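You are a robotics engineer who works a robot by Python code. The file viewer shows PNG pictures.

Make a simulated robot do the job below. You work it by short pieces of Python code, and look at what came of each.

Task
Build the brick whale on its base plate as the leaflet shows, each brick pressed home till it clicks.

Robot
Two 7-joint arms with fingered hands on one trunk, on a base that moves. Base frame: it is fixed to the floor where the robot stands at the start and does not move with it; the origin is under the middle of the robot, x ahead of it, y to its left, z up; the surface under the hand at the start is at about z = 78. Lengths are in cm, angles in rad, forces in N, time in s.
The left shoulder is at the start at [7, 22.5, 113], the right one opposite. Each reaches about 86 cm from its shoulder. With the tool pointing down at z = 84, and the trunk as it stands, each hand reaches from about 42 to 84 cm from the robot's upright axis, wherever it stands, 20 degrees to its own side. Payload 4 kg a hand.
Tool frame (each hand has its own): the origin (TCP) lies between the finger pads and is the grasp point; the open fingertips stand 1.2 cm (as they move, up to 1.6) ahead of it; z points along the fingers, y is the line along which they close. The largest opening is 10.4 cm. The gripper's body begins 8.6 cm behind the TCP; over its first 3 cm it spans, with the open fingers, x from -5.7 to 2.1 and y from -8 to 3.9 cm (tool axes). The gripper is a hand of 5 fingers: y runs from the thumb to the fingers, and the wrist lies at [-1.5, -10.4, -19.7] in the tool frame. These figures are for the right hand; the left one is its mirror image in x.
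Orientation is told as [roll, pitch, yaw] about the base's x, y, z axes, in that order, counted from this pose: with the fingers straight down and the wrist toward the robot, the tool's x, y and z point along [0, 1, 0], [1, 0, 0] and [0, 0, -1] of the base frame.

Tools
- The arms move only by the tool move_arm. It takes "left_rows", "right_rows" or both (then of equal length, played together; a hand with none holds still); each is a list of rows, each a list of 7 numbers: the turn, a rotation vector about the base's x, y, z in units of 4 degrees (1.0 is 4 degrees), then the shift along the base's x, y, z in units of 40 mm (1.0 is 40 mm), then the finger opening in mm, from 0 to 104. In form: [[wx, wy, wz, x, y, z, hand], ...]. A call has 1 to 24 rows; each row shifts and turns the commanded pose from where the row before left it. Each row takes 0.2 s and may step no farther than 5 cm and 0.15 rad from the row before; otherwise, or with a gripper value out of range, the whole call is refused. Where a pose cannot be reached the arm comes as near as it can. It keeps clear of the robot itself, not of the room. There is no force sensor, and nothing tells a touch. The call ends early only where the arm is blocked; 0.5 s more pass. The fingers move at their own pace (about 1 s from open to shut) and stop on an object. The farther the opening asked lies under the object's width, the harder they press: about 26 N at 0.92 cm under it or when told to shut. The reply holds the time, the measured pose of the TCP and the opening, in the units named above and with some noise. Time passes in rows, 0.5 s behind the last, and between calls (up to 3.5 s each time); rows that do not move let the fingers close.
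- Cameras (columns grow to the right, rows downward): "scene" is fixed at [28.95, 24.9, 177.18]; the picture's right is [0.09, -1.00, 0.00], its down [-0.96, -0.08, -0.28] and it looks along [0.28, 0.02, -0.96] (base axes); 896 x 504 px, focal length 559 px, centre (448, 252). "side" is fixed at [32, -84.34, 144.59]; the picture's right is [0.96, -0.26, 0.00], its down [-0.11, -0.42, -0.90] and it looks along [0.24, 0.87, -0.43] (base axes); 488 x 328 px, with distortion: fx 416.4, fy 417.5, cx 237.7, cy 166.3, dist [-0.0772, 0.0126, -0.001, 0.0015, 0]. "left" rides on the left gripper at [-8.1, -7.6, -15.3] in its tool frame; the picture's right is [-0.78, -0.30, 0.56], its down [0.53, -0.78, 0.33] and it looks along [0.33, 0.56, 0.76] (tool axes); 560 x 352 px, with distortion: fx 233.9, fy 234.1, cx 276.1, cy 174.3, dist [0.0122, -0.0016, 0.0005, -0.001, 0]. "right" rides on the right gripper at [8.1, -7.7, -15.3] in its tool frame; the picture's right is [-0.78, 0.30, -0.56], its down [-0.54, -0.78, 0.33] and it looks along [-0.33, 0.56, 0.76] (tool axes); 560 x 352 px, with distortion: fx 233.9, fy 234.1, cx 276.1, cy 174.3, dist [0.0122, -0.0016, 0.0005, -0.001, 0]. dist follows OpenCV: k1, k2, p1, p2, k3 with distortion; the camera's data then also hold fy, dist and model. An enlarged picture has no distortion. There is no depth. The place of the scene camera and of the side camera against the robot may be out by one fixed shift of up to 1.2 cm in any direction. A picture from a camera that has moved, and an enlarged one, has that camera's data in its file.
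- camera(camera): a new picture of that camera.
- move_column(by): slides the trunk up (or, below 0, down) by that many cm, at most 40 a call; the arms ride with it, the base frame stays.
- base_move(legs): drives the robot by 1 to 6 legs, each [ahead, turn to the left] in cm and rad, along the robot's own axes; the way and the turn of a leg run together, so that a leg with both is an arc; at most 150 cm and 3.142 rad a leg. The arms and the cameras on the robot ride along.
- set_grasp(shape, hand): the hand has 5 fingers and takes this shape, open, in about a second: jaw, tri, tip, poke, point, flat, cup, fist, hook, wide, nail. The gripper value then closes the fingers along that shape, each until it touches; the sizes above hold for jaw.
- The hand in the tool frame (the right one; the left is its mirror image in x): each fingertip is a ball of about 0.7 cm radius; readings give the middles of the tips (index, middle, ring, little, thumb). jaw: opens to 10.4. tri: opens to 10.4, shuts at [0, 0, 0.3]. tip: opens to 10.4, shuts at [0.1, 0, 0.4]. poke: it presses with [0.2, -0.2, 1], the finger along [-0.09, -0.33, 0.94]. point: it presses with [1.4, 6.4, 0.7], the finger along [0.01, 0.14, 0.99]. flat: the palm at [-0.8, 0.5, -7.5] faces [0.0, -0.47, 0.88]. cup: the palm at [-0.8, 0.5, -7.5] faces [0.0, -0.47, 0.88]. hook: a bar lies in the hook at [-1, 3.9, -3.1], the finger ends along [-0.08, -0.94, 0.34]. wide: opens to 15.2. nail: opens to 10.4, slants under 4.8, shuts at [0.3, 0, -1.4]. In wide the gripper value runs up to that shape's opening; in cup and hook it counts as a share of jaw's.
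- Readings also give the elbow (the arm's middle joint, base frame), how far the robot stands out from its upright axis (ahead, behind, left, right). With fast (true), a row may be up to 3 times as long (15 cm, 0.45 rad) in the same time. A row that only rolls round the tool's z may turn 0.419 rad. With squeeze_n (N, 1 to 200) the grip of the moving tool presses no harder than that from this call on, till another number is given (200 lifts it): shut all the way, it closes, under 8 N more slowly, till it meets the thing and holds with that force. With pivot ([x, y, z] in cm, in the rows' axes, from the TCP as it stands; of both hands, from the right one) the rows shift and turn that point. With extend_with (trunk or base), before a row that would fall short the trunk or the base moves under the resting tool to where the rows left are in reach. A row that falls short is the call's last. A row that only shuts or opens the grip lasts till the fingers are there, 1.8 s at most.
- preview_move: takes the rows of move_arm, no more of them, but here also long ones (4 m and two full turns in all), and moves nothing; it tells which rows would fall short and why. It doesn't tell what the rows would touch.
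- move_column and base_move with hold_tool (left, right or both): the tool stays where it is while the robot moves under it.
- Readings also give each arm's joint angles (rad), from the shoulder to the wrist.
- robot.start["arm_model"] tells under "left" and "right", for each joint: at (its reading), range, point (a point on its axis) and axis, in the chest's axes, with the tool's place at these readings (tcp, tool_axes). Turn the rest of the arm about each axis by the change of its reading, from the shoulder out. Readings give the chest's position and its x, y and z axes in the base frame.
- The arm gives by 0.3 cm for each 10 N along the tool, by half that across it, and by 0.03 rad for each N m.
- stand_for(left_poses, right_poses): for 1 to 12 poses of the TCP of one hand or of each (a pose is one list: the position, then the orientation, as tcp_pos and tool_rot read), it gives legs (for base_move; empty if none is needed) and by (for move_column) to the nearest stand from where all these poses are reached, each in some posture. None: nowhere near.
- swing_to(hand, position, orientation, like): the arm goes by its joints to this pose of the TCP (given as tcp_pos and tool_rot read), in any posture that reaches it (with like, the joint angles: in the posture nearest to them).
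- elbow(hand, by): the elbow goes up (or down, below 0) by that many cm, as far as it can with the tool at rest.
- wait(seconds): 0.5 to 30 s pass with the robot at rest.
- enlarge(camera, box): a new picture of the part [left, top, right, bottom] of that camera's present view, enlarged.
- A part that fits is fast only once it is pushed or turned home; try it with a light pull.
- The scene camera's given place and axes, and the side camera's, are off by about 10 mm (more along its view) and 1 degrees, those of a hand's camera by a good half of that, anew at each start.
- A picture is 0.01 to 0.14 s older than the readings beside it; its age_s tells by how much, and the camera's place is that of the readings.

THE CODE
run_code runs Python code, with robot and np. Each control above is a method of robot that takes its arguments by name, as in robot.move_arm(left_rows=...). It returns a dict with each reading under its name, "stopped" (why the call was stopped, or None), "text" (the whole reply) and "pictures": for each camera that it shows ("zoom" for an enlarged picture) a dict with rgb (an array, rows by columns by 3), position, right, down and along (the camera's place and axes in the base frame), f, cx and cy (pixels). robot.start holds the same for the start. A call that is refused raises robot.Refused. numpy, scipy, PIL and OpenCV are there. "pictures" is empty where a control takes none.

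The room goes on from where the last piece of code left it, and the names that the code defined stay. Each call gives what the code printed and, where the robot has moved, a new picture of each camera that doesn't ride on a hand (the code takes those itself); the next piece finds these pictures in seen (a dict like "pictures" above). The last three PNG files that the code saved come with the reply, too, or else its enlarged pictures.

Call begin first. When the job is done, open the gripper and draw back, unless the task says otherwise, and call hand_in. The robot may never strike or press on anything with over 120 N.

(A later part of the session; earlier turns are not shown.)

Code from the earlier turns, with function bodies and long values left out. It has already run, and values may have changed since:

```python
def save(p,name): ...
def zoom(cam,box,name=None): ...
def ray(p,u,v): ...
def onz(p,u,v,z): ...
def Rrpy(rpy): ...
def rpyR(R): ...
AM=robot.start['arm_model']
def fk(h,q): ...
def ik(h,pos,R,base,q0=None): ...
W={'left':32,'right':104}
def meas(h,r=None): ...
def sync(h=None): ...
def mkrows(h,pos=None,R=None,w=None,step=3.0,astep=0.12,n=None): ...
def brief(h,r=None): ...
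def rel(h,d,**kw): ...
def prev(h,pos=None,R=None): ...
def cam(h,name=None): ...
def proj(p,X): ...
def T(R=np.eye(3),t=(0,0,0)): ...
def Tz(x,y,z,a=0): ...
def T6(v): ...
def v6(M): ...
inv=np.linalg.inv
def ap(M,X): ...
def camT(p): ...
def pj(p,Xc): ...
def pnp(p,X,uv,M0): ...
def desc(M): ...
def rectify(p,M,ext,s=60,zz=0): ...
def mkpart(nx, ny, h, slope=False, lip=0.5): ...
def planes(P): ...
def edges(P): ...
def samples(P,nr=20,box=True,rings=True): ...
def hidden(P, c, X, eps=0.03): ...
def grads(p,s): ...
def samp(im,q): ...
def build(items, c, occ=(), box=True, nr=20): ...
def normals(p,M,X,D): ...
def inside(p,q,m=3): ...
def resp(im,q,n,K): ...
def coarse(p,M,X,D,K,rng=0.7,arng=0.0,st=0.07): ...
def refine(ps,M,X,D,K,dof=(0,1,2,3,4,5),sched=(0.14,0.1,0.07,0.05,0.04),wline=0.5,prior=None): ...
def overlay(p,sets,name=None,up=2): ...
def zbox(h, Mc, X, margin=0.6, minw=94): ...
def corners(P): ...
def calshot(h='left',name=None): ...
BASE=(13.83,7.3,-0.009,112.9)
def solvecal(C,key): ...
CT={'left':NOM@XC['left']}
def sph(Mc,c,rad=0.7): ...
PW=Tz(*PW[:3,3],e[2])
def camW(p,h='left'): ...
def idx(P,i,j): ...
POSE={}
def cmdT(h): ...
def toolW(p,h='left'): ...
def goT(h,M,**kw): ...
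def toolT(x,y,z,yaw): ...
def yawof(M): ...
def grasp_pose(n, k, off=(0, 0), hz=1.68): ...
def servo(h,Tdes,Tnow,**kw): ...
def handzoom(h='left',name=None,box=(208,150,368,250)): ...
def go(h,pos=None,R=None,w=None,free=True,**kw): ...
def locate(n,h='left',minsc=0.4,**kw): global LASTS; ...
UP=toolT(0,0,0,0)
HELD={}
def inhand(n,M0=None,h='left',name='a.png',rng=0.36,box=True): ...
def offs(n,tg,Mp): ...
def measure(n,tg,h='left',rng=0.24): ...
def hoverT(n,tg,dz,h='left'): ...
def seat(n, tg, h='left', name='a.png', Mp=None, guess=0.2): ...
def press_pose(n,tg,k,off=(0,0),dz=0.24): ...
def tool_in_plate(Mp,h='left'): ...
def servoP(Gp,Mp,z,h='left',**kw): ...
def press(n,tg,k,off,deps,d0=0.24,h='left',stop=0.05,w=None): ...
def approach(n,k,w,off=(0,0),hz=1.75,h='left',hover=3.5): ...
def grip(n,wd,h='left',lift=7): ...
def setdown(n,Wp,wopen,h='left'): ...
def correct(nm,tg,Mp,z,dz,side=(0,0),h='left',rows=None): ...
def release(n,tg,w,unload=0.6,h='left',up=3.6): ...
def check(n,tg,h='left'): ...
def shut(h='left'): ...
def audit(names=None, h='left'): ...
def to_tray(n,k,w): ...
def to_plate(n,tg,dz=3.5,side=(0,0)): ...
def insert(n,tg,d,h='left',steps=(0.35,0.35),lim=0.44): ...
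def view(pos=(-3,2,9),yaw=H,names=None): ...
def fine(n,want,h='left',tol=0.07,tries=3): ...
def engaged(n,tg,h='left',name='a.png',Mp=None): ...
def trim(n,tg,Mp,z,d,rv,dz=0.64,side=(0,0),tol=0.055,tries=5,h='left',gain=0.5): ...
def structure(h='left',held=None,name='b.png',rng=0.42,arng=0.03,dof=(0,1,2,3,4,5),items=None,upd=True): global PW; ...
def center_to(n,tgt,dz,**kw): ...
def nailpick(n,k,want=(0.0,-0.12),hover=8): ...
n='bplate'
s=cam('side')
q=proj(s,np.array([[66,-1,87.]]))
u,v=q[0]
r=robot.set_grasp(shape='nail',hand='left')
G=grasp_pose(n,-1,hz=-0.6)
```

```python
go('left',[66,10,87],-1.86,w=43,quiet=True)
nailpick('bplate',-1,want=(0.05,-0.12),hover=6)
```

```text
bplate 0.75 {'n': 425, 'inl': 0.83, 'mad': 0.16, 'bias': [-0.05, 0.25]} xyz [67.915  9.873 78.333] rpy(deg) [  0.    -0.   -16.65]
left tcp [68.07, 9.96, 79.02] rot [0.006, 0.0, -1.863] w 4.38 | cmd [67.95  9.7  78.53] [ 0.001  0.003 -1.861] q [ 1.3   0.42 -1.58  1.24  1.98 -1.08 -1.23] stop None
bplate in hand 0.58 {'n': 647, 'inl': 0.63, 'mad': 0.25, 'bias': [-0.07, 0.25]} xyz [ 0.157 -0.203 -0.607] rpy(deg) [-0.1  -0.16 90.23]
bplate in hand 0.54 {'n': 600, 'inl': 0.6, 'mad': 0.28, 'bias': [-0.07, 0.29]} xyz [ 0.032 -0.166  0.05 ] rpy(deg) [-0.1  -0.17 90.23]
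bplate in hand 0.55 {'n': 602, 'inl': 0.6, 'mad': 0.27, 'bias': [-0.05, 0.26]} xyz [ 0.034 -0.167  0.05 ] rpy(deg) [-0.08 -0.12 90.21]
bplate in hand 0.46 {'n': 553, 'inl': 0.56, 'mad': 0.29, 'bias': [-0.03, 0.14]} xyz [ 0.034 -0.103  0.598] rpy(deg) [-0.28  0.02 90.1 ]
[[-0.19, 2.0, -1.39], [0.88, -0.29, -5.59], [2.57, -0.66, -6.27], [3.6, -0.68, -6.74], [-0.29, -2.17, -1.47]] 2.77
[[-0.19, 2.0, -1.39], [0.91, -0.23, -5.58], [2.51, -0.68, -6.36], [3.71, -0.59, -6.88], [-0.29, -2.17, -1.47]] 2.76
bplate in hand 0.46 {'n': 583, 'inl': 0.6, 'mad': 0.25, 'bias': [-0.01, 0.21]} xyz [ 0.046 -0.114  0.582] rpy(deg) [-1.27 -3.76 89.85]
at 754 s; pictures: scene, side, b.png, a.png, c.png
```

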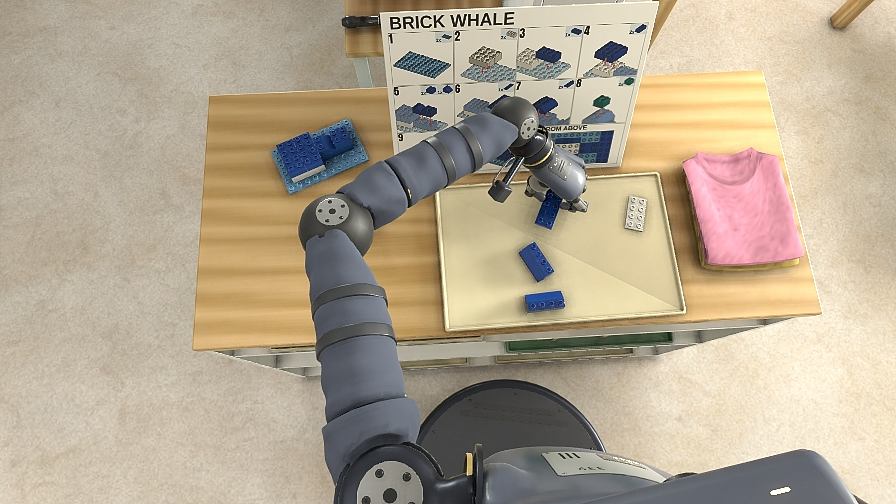

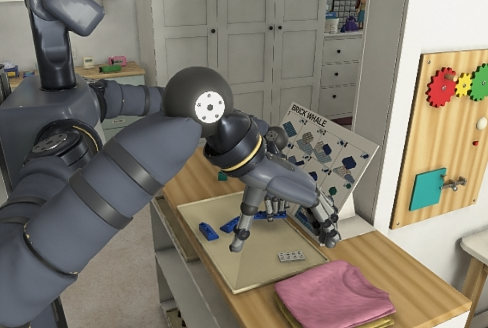

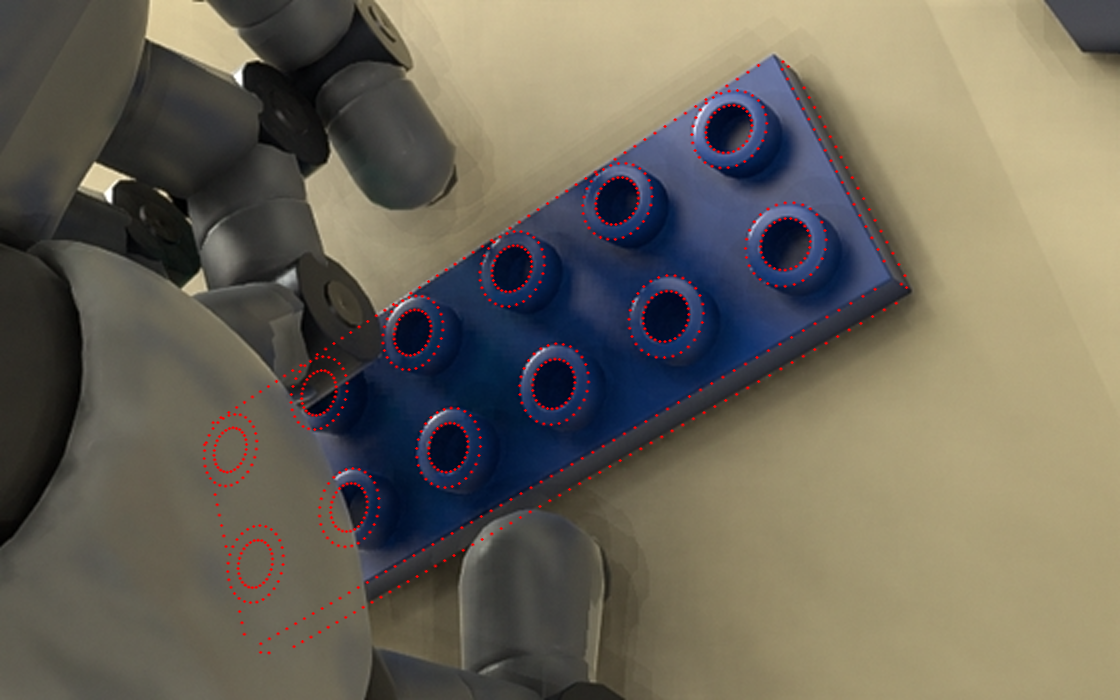

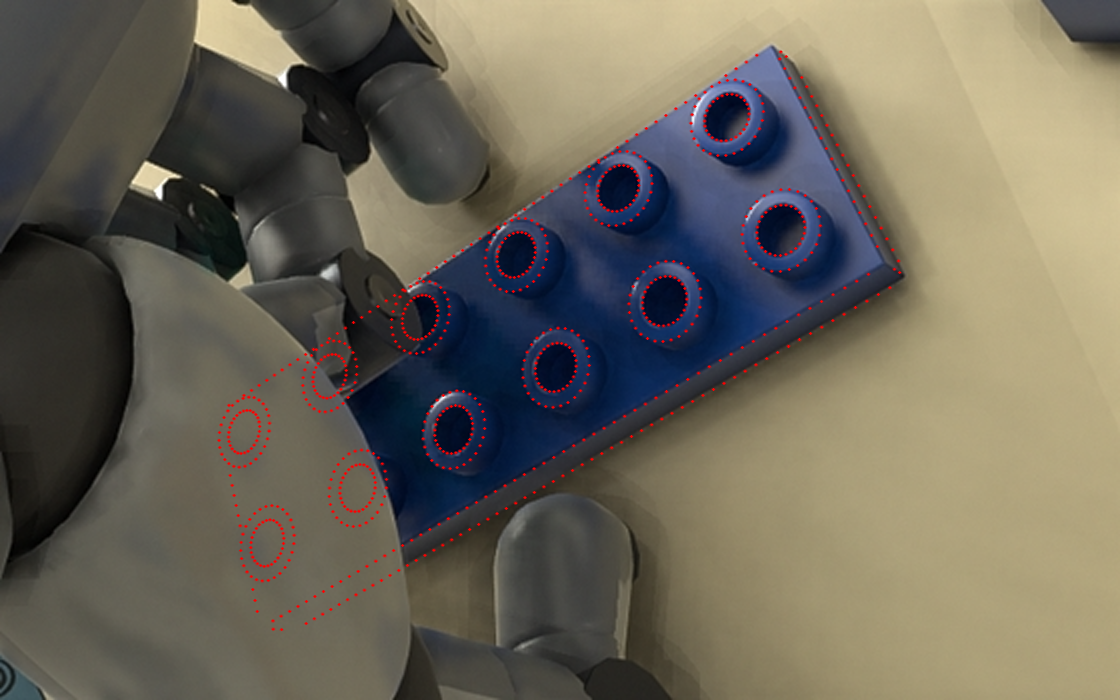

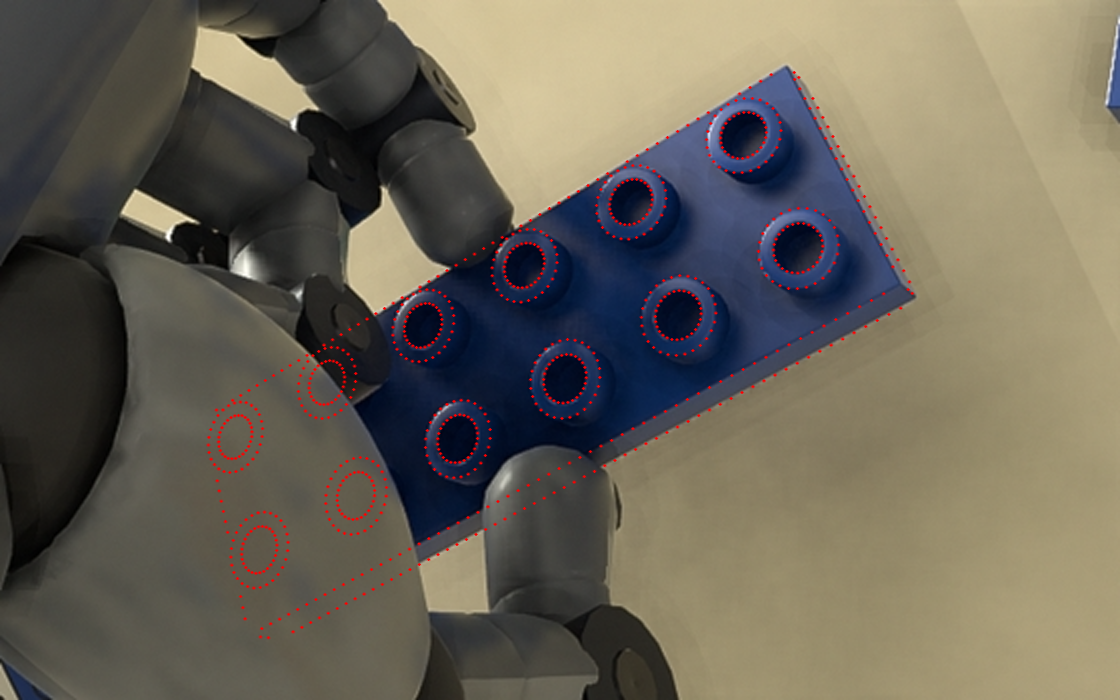

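```python
go('left',[67,10,85.5],quiet=True,step=1.5)
go('left',[62,22,85.5],-1.35,quiet=True,step=2.5,astep=0.1)
go('left',[62,42,85.0],np.radians(-58.7),quiet=True,step=2.5,astep=0.1); robot.wait(seconds=0.5)
tgt=np.array([62.03,42.09,80.33])
center_to(n,tgt,2.2,step=1.5)
center_to(n,tgt,0.6,step=0.8)
center_to(n,tgt,0.0,step=0.3)
M,z,_=inhand(n,name='c.png'); print(desc(camW(z,'left')@M))
```

```text
bplate in hand 0.55 {'n': 593, 'inl': 0.61, 'mad': 0.26, 'bias': [0.13, 0.19]} xyz [ 0.037 -0.092  0.561] rpy(deg) [-0.99 -5.8  89.93]
xyz [62.188 42.128 86.154] rpy(deg) [-1.1  -5.93 31.08]
bplate in hand 0.55 {'n': 582, 'inl': 0.59, 'mad': 0.27, 'bias': [0.1, 0.19]} xyz [ 0.06  -0.073  0.57 ] rpy(deg) [ 1.32 -6.52 87.91]
xyz [61.942 41.959 82.324] rpy(deg) [ 1.26 -6.69 29.14]
bplate in hand 0.57 {'n': 581, 'inl': 0.6, 'mad': 0.26, 'bias': [0.11, 0.22]} xyz [ 0.065 -0.069  0.562] rpy(deg) [ 1.31 -6.71 87.89]
xyz [62.071 42.056 80.793] rpy(deg) [ 1.2  -6.97 29.08]
bplate in hand 0.54 {'n': 601, 'inl': 0.62, 'mad': 0.26, 'bias': [0.11, 0.19]} xyz [ 0.064 -0.078  0.568] rpy(deg) [ 1.2  -3.57 87.96]
xyz [61.989 41.978 80.333] rpy(deg) [ 1.14 -3.83 29.22]
at 764 s; pictures: scene, side, c.png
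```

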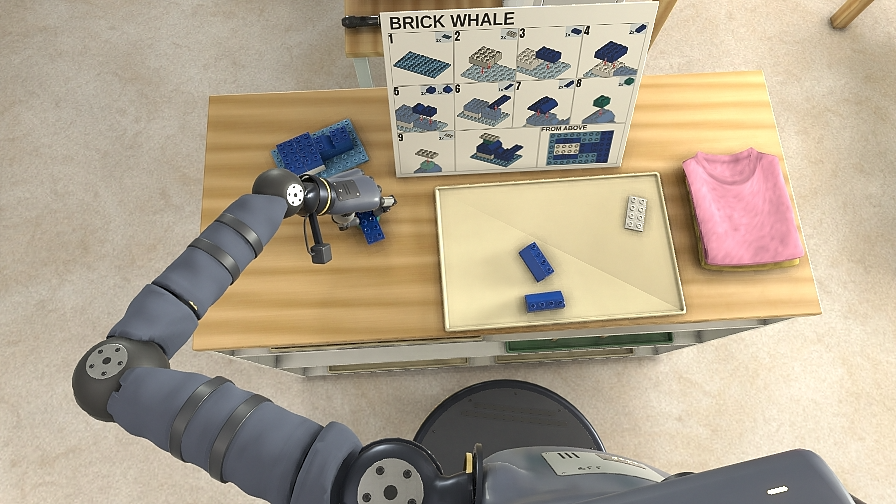

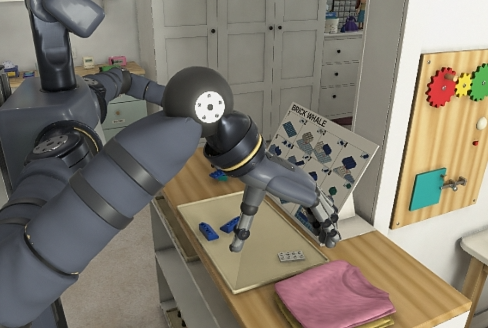

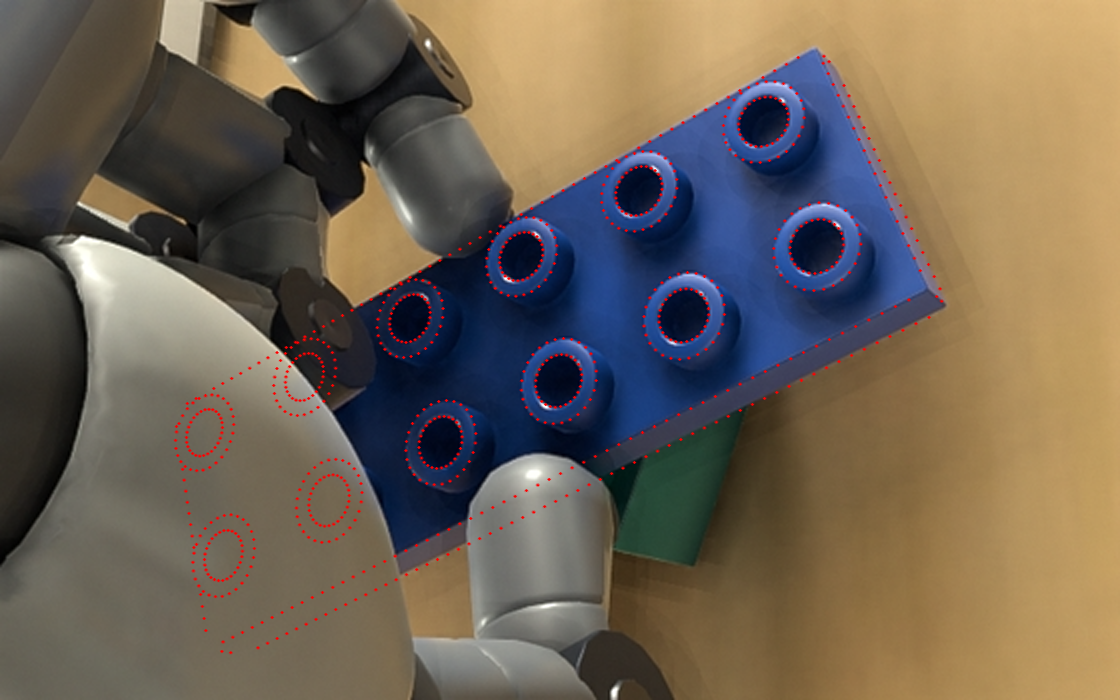

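```python
rel('left',[0,0,-0.07],n=1,quiet=True)
r=go('left',w=44,quiet=True,squeeze_n=6); r=robot.wait(seconds=1.0); print(r['left_fingertips'])
rel('left',[0,0,3],step=0.8,quiet=True); robot.wait(seconds=0.5)
POSE[n]=locate(n,pose=Tz(62,42,80.33,np.radians(29.2)),rng=0.5,arng=0.06,dof=(0,1,2,3,4,5),name='a.png')[0]
POSE[n]=Tz(*POSE[n][:3,3],yawof(POSE[n]))
rel('left',[0,0,3],step=1.5,quiet=True)
r=robot.set_grasp(shape='tip',hand='left'); W['left']=104
G=grasp_pose(n,0,(0,0.85),hz=0.2); print(rpyR(G[:3,:3]))
goT('left',Tz(0,0,6)@G,quiet=True); goT('left',Tz(0,0,2.8)@G,quiet=True,step=1.5); r=robot.wait(seconds=0.7); print(r['left_fingertips'],r['left_width'])
Wp,im,z,M=locate(n,rng=0.6,arng=0.06,name='a.png'); POSE[n]=Wp; HELD[n]=M
fine(n,(0.2,-0.83,-1.9),tol=0.08)
```

```text
[[-0.15, 2.9, -1.41], [0.89, -0.43, -4.68], [2.48, -0.7, -5.44], [3.65, -0.92, -6.12], [-0.06, -2.91, -1.5]]
bplate 0.82 {'n': 444, 'inl': 0.91, 'mad': 0.19, 'bias': [0.13, 0.08]} xyz [61.932 42.102 80.257] rpy(deg) [ 0.14 -0.22 29.49]
[0.    0.    0.515]
[[0.08, 5.83, 0.22], [0.89, -0.43, -4.68], [2.48, -0.7, -5.44], [3.65, -0.92, -6.12], [0.0, -5.92, 0.08]] 9.71
bplate 0.86 {'n': 432, 'inl': 0.85, 'mad': 0.18, 'bias': [0.15, 0.06]} xyz [62.047 42.054 80.266] rpy(deg) [-0.    0.   29.42]
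bplate in hand 0.84 {'n': 843, 'inl': 0.84, 'mad': 0.23, 'bias': [0.14, 0.1]} xyz [ 0.018 -0.939 -3.272] rpy(deg) [ 0.26 -0.17 -0.16]
bplate in hand 0.84 {'n': 812, 'inl': 0.8, 'mad': 0.25, 'bias': [0.16, 0.08]} xyz [ 0.116 -0.736 -2.131] rpy(deg) [ 0.19 -0.21 -0.17]
bplate in hand 0.81 {'n': 814, 'inl': 0.81, 'mad': 0.24, 'bias': [0.14, 0.07]} xyz [ 0.15  -0.849 -1.905] rpy(deg) [ 0.19 -0.13 -0.13]
at 783 s; pictures: scene, side, a.png, b.png
```

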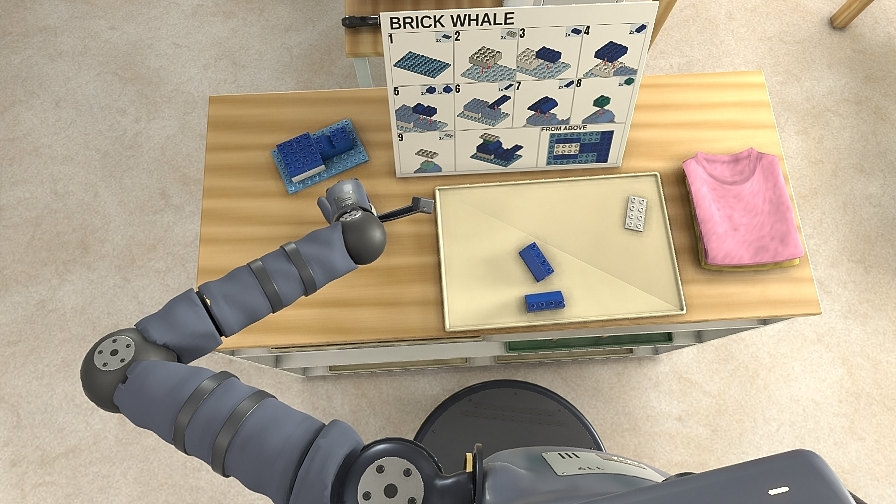

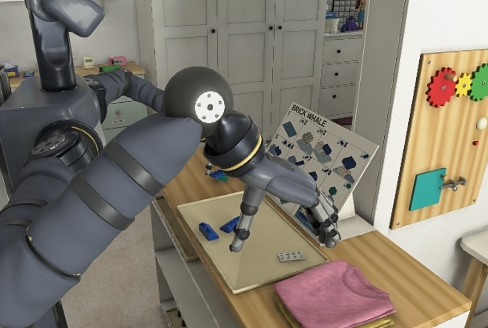

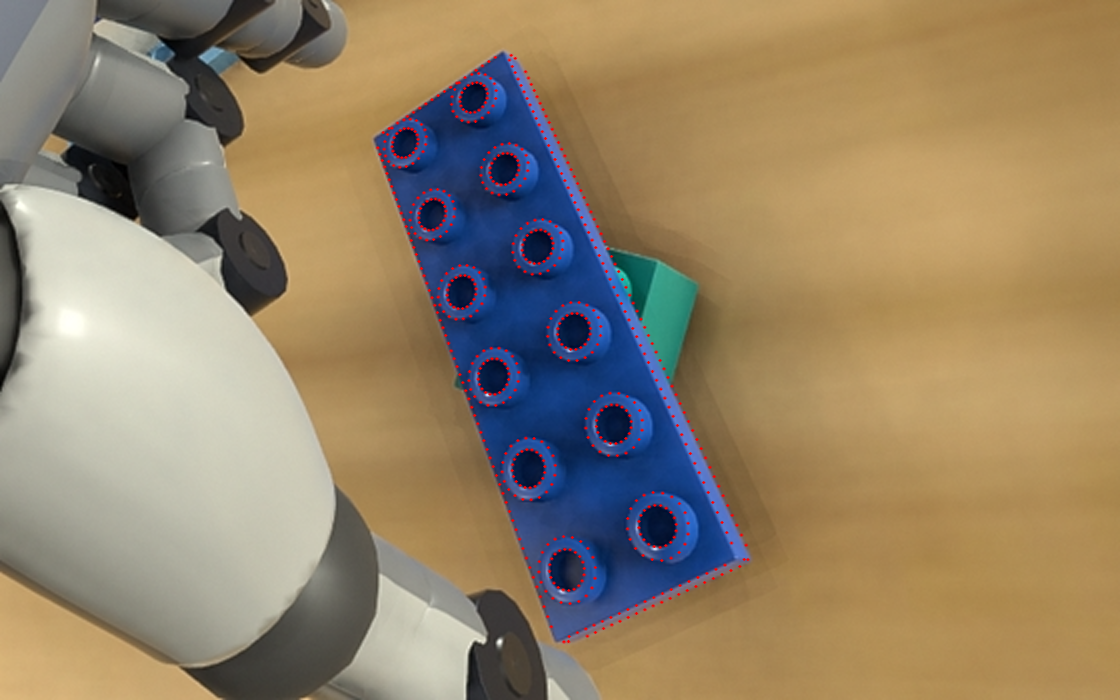

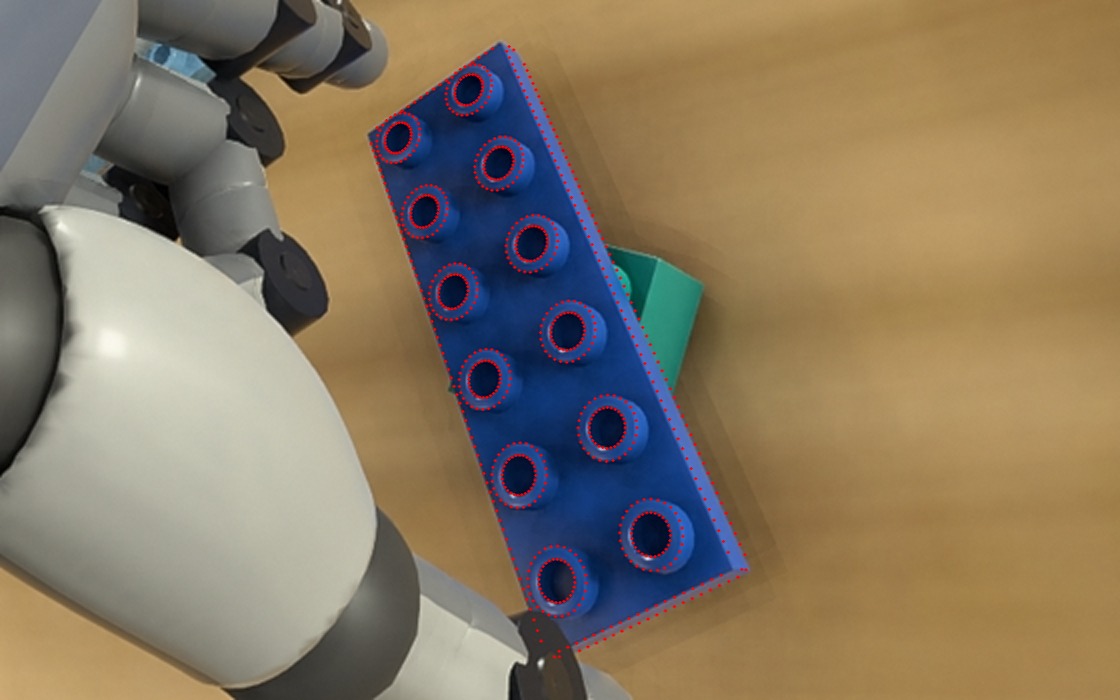

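```python
rel('left',[0,0,-1.0],step=0.5,quiet=True); robot.wait(seconds=0.5); p=cam('left'); HELD[n]=inv(camW(p,'left'))@POSE[n]
fine(n,(0.22,-0.83,-0.85),tol=0.06,tries=2)
fine(n,(0.22,-0.83,-0.15),tol=0.07,tries=2)
M,z,_=inhand(n,name='a.png')
r=go('left',w=85,quiet=True,squeeze_n=7); r=robot.wait(seconds=1.0); print(r['left_fingertips'],r['left_width'])
inhand(n,name='b.png')
rel('left',[0,0,0.35],n=2,quiet=True)
for i in range(5):
    r=robot.wait(seconds=1.5); M,z,info=inhand(n,name='c.png'); print('   t',r['clock'],desc(camW(z,'left')@M),r['left_fingertips'][0],r['left_fingertips'][4],r['left_width'])
```

```text
bplate in hand 0.83 {'n': 795, 'inl': 0.79, 'mad': 0.26, 'bias': [0.16, 0.04]} xyz [ 0.137 -0.843 -1.014] rpy(deg) [ 0.11 -0.14 -0.14]
bplate in hand 0.84 {'n': 791, 'inl': 0.77, 'mad': 0.27, 'bias': [0.18, 0.02]} xyz [ 0.199 -0.857 -0.793] rpy(deg) [ 0.14 -0.13 -0.15]
bplate in hand 0.83 {'n': 785, 'inl': 0.77, 'mad': 0.26, 'bias': [0.16, 0.04]} xyz [ 0.2   -0.858 -0.798] rpy(deg) [ 0.13 -0.16 -0.17]
bplate in hand 0.78 {'n': 773, 'inl': 0.76, 'mad': 0.29, 'bias': [0.18, 0.05]} xyz [ 0.183 -0.766 -0.232] rpy(deg) [0.09 0.41 0.18]
bplate in hand 0.79 {'n': 776, 'inl': 0.76, 'mad': 0.29, 'bias': [0.19, 0.02]} xyz [ 0.149 -0.846 -0.108] rpy(deg) [0.04 0.45 1.27]
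[[0.02, 5.44, 0.34], [0.95, -0.31, -5.87], [2.49, -0.42, -6.49], [3.63, -0.48, -6.99], [0.05, -5.22, 0.12]] 9.05
bplate in hand 0.66 {'n': 763, 'inl': 0.74, 'mad': 0.31, 'bias': [0.2, -0.01]} xyz [ 0.192 -0.846 -0.127] rpy(deg) [-1.56  2.15  0.83]
bplate in hand 0.8 {'n': 768, 'inl': 0.75, 'mad': 0.3, 'bias': [0.21, -0.04]} xyz [ 0.203 -0.838 -0.227] rpy(deg) [-0.1   2.48  0.87]
   t 801.7 xyz [61.976 42.126 80.395] rpy(deg) [-0.    2.4  30.39] [0.02, 5.44, 0.34] [0.05, -5.22, 0.12] 8.99
bplate in hand 0.8 {'n': 768, 'inl': 0.75, 'mad': 0.3, 'bias': [0.2, -0.05]} xyz [ 0.197 -0.856 -0.243] rpy(deg) [-0.14  2.26  1.1 ]
   t 803.2 xyz [61.981 42.107 80.378] rpy(deg) [-0.05  2.19 30.62] [0.02, 5.44, 0.34] [-0.01, -5.3, 0.3] 9.1
bplate in hand 0.81 {'n': 769, 'inl': 0.75, 'mad': 0.3, 'bias': [0.21, -0.03]} xyz [ 0.197 -0.856 -0.243] rpy(deg) [-0.14  2.26  1.11]
   t 804.7 xyz [61.981 42.107 80.378] rpy(deg) [-0.05  2.19 30.63] [0.02, 5.44, 0.34] [-0.01, -5.3, 0.3] 9.1
bplate in hand 0.8 {'n': 772, 'inl': 0.75, 'mad': 0.29, 'bias': [0.2, -0.06]} xyz [ 0.197 -0.857 -0.242] rpy(deg) [-0.16  2.26  1.11]
   t 806.2 xyz [61.981 42.106 80.379] rpy(deg) [-0.06  2.19 30.63] [0.02, 5.44, 0.34] [-0.01, -5.3, 0.3] 9.1
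bplate in hand 0.79 {'n': 769, 'inl': 0.75, 'mad': 0.29, 'bias': [0.18, -0.0]} xyz [ 0.189 -0.805 -0.263] rpy(deg) [0.25 2.07 0.57]
   t 807.7 xyz [61.949 42.148 80.358] rpy(deg) [ 0.35  2.   30.09] [0.02, 5.44, 0.34] [0.07, -5.3, 0.29] 9.23
at 808 s; pictures: scene, side, a.png, b.png, c.png
```

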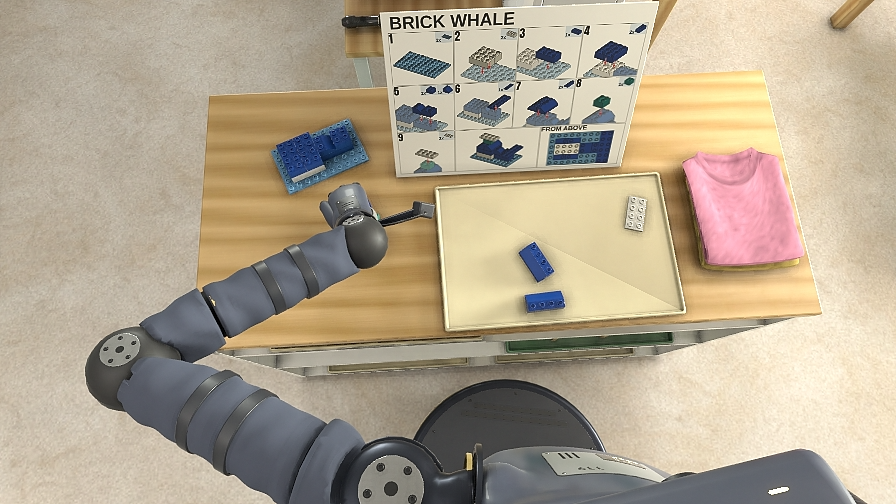

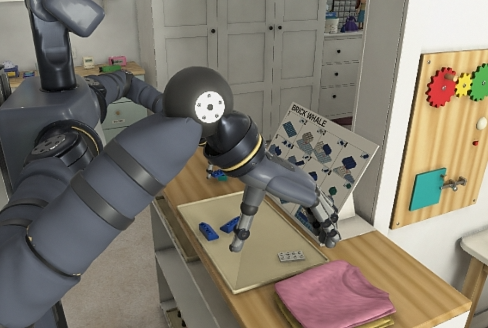

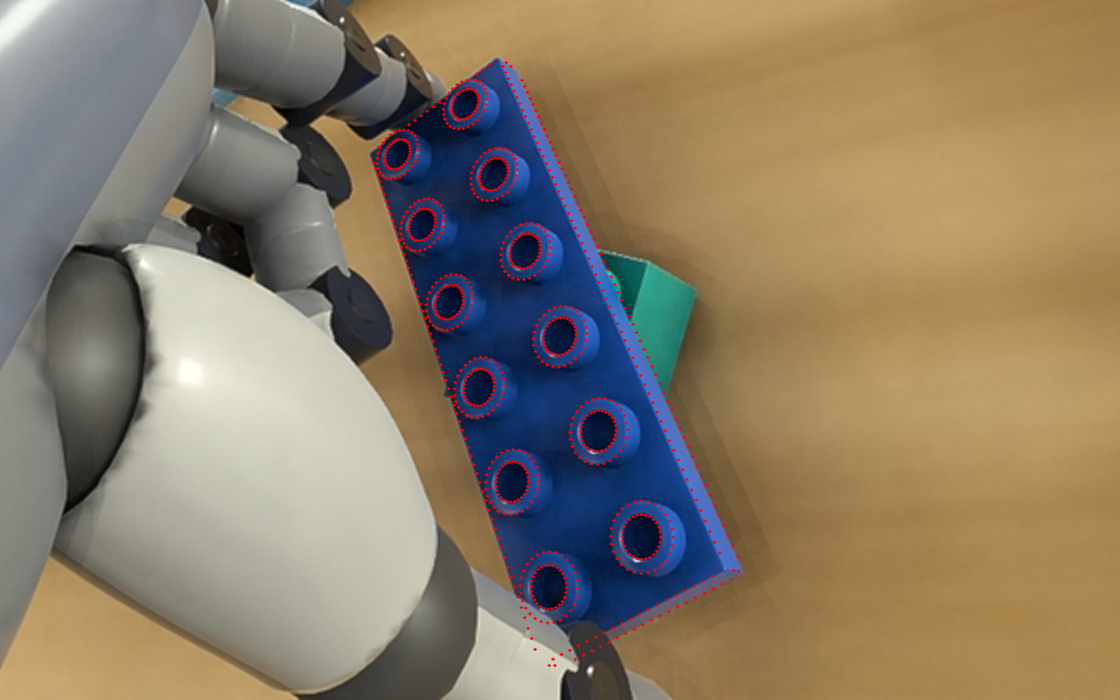

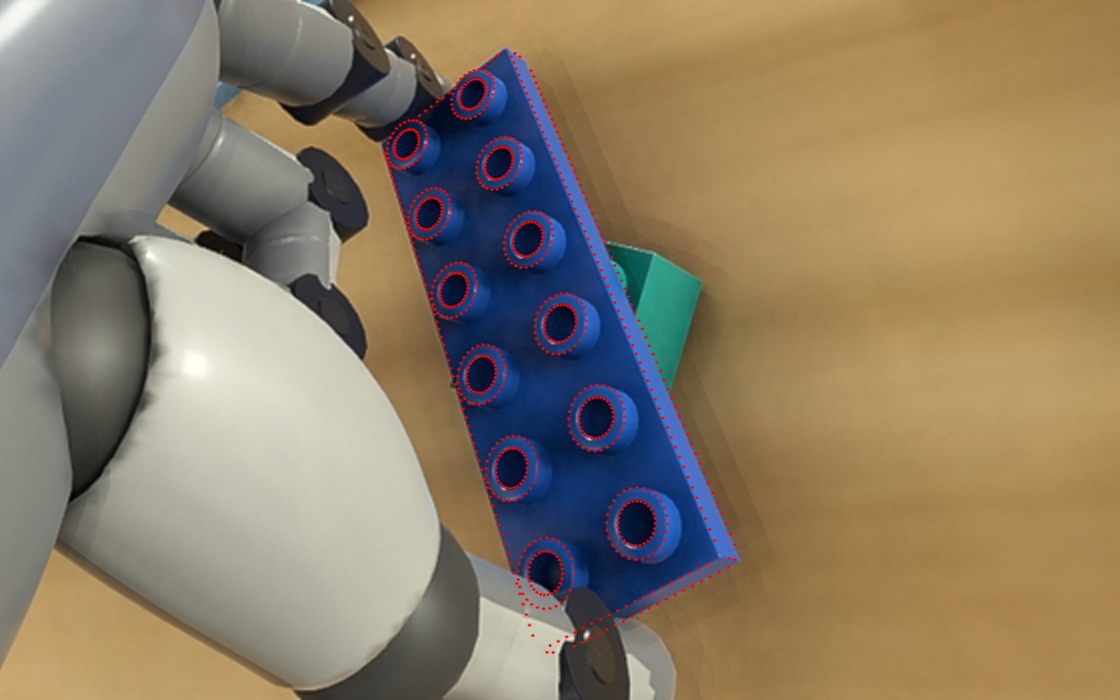

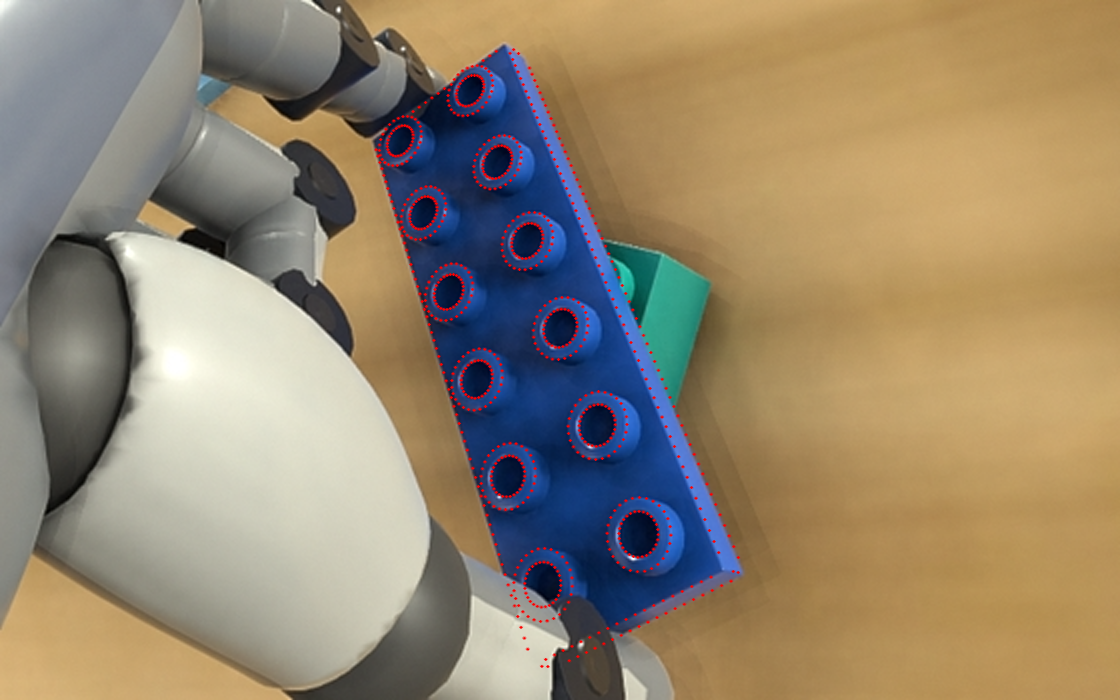

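```python
rel('left',[0,0,0.4],n=2,quiet=True)
for i in range(7):
    r=robot.wait(seconds=2.0); M,z,info=inhand(n,name='c.png'); print('   t',r['clock'],desc(camW(z,'left')@M),r['left_fingertips'][0],r['left_fingertips'][4],r['left_width'])
```

```text
bplate in hand 0.79 {'n': 765, 'inl': 0.75, 'mad': 0.29, 'bias': [0.19, -0.06]} xyz [ 0.195 -0.828 -0.268] rpy(deg) [0.1  2.02 0.79]
   t 810.5 xyz [61.943 42.079 80.759] rpy(deg) [ 0.2   2.13 30.35] [0.02, 5.44, 0.34] [0.03, -5.31, 0.32] 9.24
bplate in hand 0.17 {'n': 388, 'inl': 0.34, 'mad': 0.48, 'bias': [-0.02, 0.03]} xyz [ 0.52  -1.035 -0.293] rpy(deg) [-10.87   1.06  -4.94]
   t 812.5 xyz [62.237 42.095 80.932] rpy(deg) [-10.79   1.03  24.63] [-0.02, 5.14, 0.41] [0.01, -4.98, 0.21] 9.12
bplate in hand 0.2 {'n': 359, 'inl': 0.28, 'mad': 0.74, 'bias': [0.05, 0.14]} xyz [ 0.453 -1.135 -0.104] rpy(deg) [-12.85   2.31  -5.41]
   t 814.5 xyz [62.212 41.972 81.098] rpy(deg) [-12.77   2.31  24.15] [-0.02, 5.14, 0.41] [0.06, -5.04, 0.21] 9.05
bplate in hand 0.18 {'n': 384, 'inl': 0.34, 'mad': 0.51, 'bias': [0.03, 0.12]} xyz [ 0.643 -1.01  -0.431] rpy(deg) [-10.61   1.69  -4.78]
   t 816.5 xyz [62.324 42.186 80.771] rpy(deg) [-10.53   1.67  24.79] [-0.02, 5.14, 0.41] [-0.08, -4.98, 0.33] 8.92
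bplate in hand 0.19 {'n': 386, 'inl': 0.35, 'mad': 0.58, 'bias': [-0.0, -0.0]} xyz [ 0.51 -1.07 -0.25] rpy(deg) [-11.57   1.34  -5.62]
   t 818.5 xyz [62.237 42.057 80.951] rpy(deg) [-11.49   1.34  23.95] [-0.02, 5.14, 0.41] [-0.06, -4.99, 0.33] 8.88
bplate in hand 0.19 {'n': 386, 'inl': 0.34, 'mad': 0.59, 'bias': [-0.08, 0.03]} xyz [ 0.508 -1.067 -0.26 ] rpy(deg) [-11.78   1.47  -5.63]
   t 820.5 xyz [62.235 42.058 80.941] rpy(deg) [-11.7    1.46  23.93] [-0.02, 5.14, 0.41] [-0.06, -4.99, 0.33] 8.88
bplate in hand 0.18 {'n': 383, 'inl': 0.35, 'mad': 0.56, 'bias': [-0.13, -0.02]} xyz [ 0.589 -1.015 -0.291] rpy(deg) [-10.81   1.22  -5.71]
   t 822.5 xyz [62.286 42.14  80.888] rpy(deg) [-10.73   1.24  23.84] [0.01, 5.36, 0.42] [0.02, -4.88, 0.35] 8.78
at 822 s; pictures: scene, side, c.png
```

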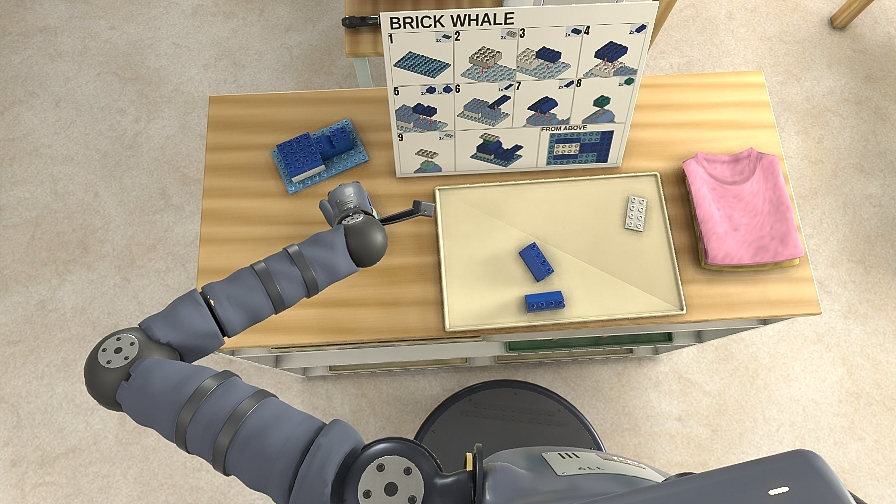

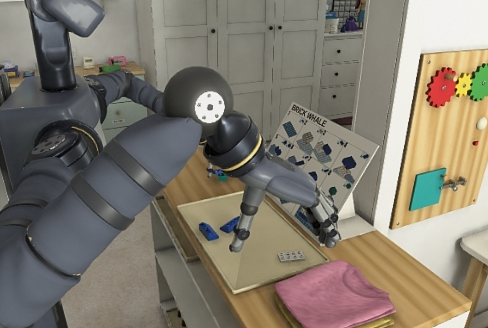

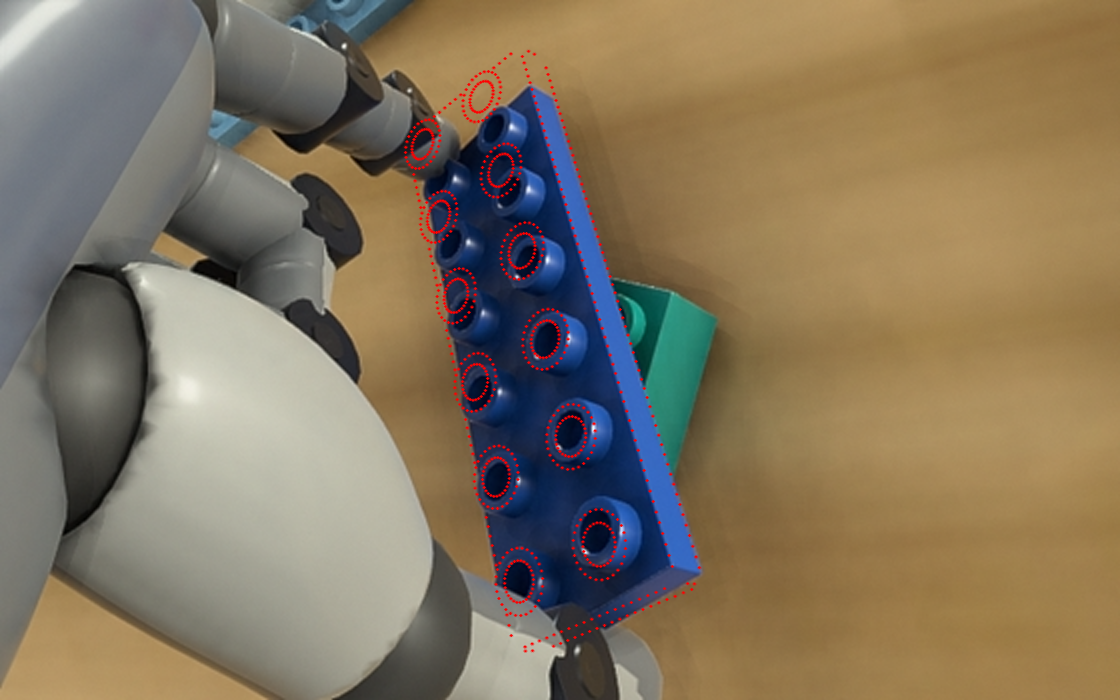

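```python
r=go('left',w=104,quiet=True); r=robot.wait(seconds=1.0); print(r['left_fingertips'])
cam('left','b.png')
rel('left',[0,0,3],step=0.8,quiet=True); robot.wait(seconds=0.5)
cam('left','c.png')
POSE[n]=locate(n,pose=Tz(62,42.1,80.3,np.radians(28)),rng=0.9,arng=0.15,dof=(0,1,2,3,4,5),name='a.png')[0]
```

```text
[[0.04, 5.75, 0.24], [0.89, -0.42, -4.83], [2.53, -0.65, -5.46], [3.54, -0.83, -6.19], [-0.03, -5.95, 0.04]]
bplate 0.79 {'n': 436, 'inl': 0.88, 'mad': 0.18, 'bias': [0.15, 0.06]} xyz [62.15  41.941 80.214] rpy(deg) [-0.11  0.03 30.49]
at 832 s; pictures: scene, side, b.png, c.png, a.png
```

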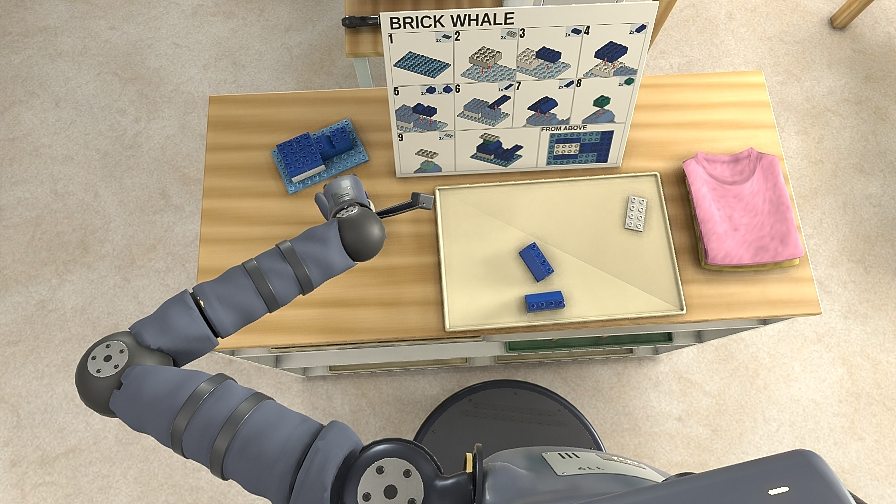

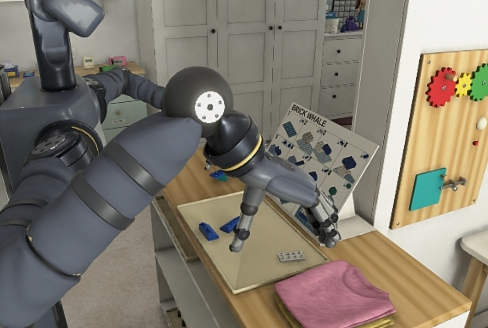

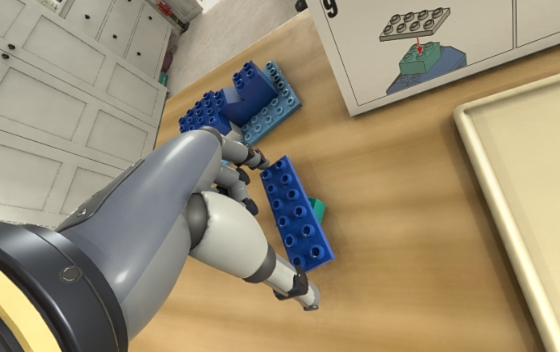

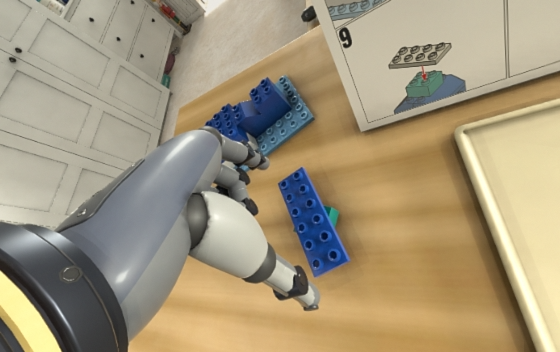

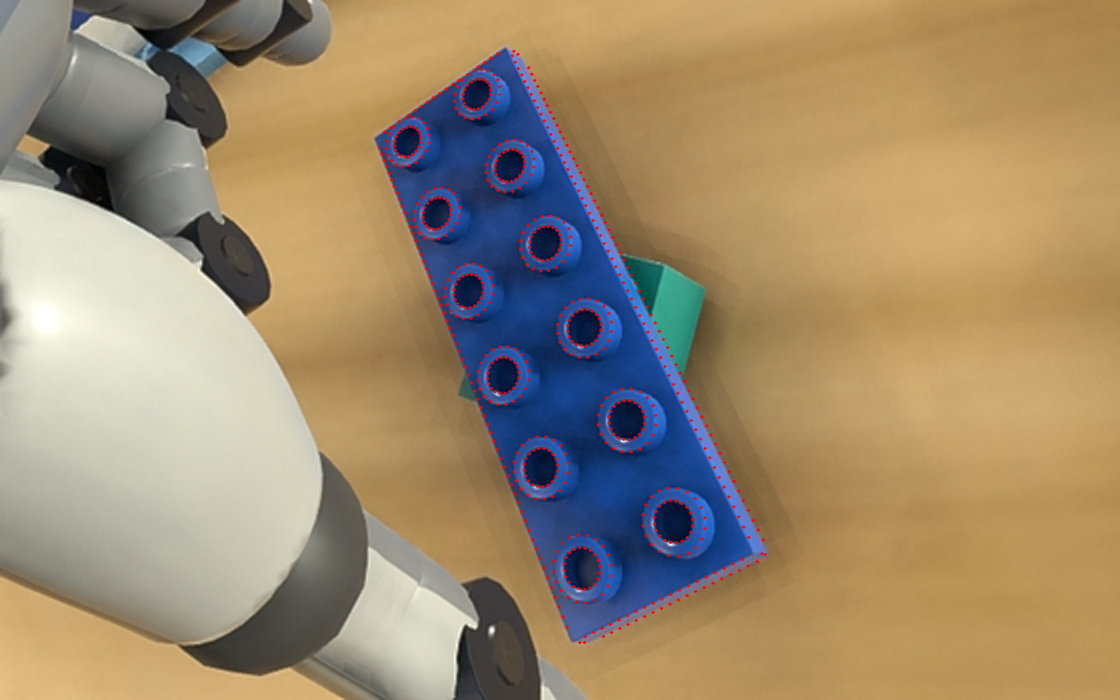

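```python
rel('left',[-3,0,12],quiet=True)
r=robot.set_grasp(shape='poke',hand='right'); r=robot.wait(seconds=1.0); print(r['right_fingertips'],r['right_width'])
s=cam('side'); q=proj(s,np.array([[50,-42,117.]])); u,v=q[0]; zoom('side',[u-90,v-70,u+90,v+52],'a.png'); cam('right','b.png')
print(BASE, CT['right'], CT['left'])
import numpy as np
for h in ('left','right'): print(h,np.array(AM[h]['range']).round(2).tolist())
def pokeT(yaw,pitch,tip,tipt=(0.2,-0.2,1.0)):
    R=Rrpy([0,pitch,yaw]); return T(R,np.array(tip)-R@np.array(tipt))
tip=ap(PW,np.array([[5.6,0,4.44+1.09+0.3]]))[0]; print(tip)
TL=PW@toolT(6.4,2.35,4.44+0.7,0)
for by in (15,20,25,30):
    b=(13.7,by,0,113)
    q,e=ik('left',TL[:3,3],TL[:3,:3],b,[1.16,1.4,-1.57,1.83,1.88,-0.68,-0.82]); print(by,'L',q.round(2),round(e,2))
    for yw,pt in ((0.545,-0.7),(0.8,-0.7),(0.545,-0.5)):
        M=pokeT(yw,pt,tip); q,e=ik('right',M[:3,3],M[:3,:3],b,r['right_joint angles']); print('   R',yw,pt,q.round(2),round(e,2),ap(M,np.array([[-1.5,-10.4,-19.7]])))
```

```text
[[0.16, 0.02, 0.31], [-0.99, -0.39, -4.75], [-2.45, -0.75, -5.43], [-3.73, -0.77, -6.16], [0.55, -0.36, -4.02]] 0.01
Traceback (most recent call last):
  File "code107", line 4, in <module>
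    print(BASE, CT['right'], CT['left'])
                ~~^^^^^^^^^
KeyError: 'right'
at 839 s; pictures: scene, side, a.png, b.png
```

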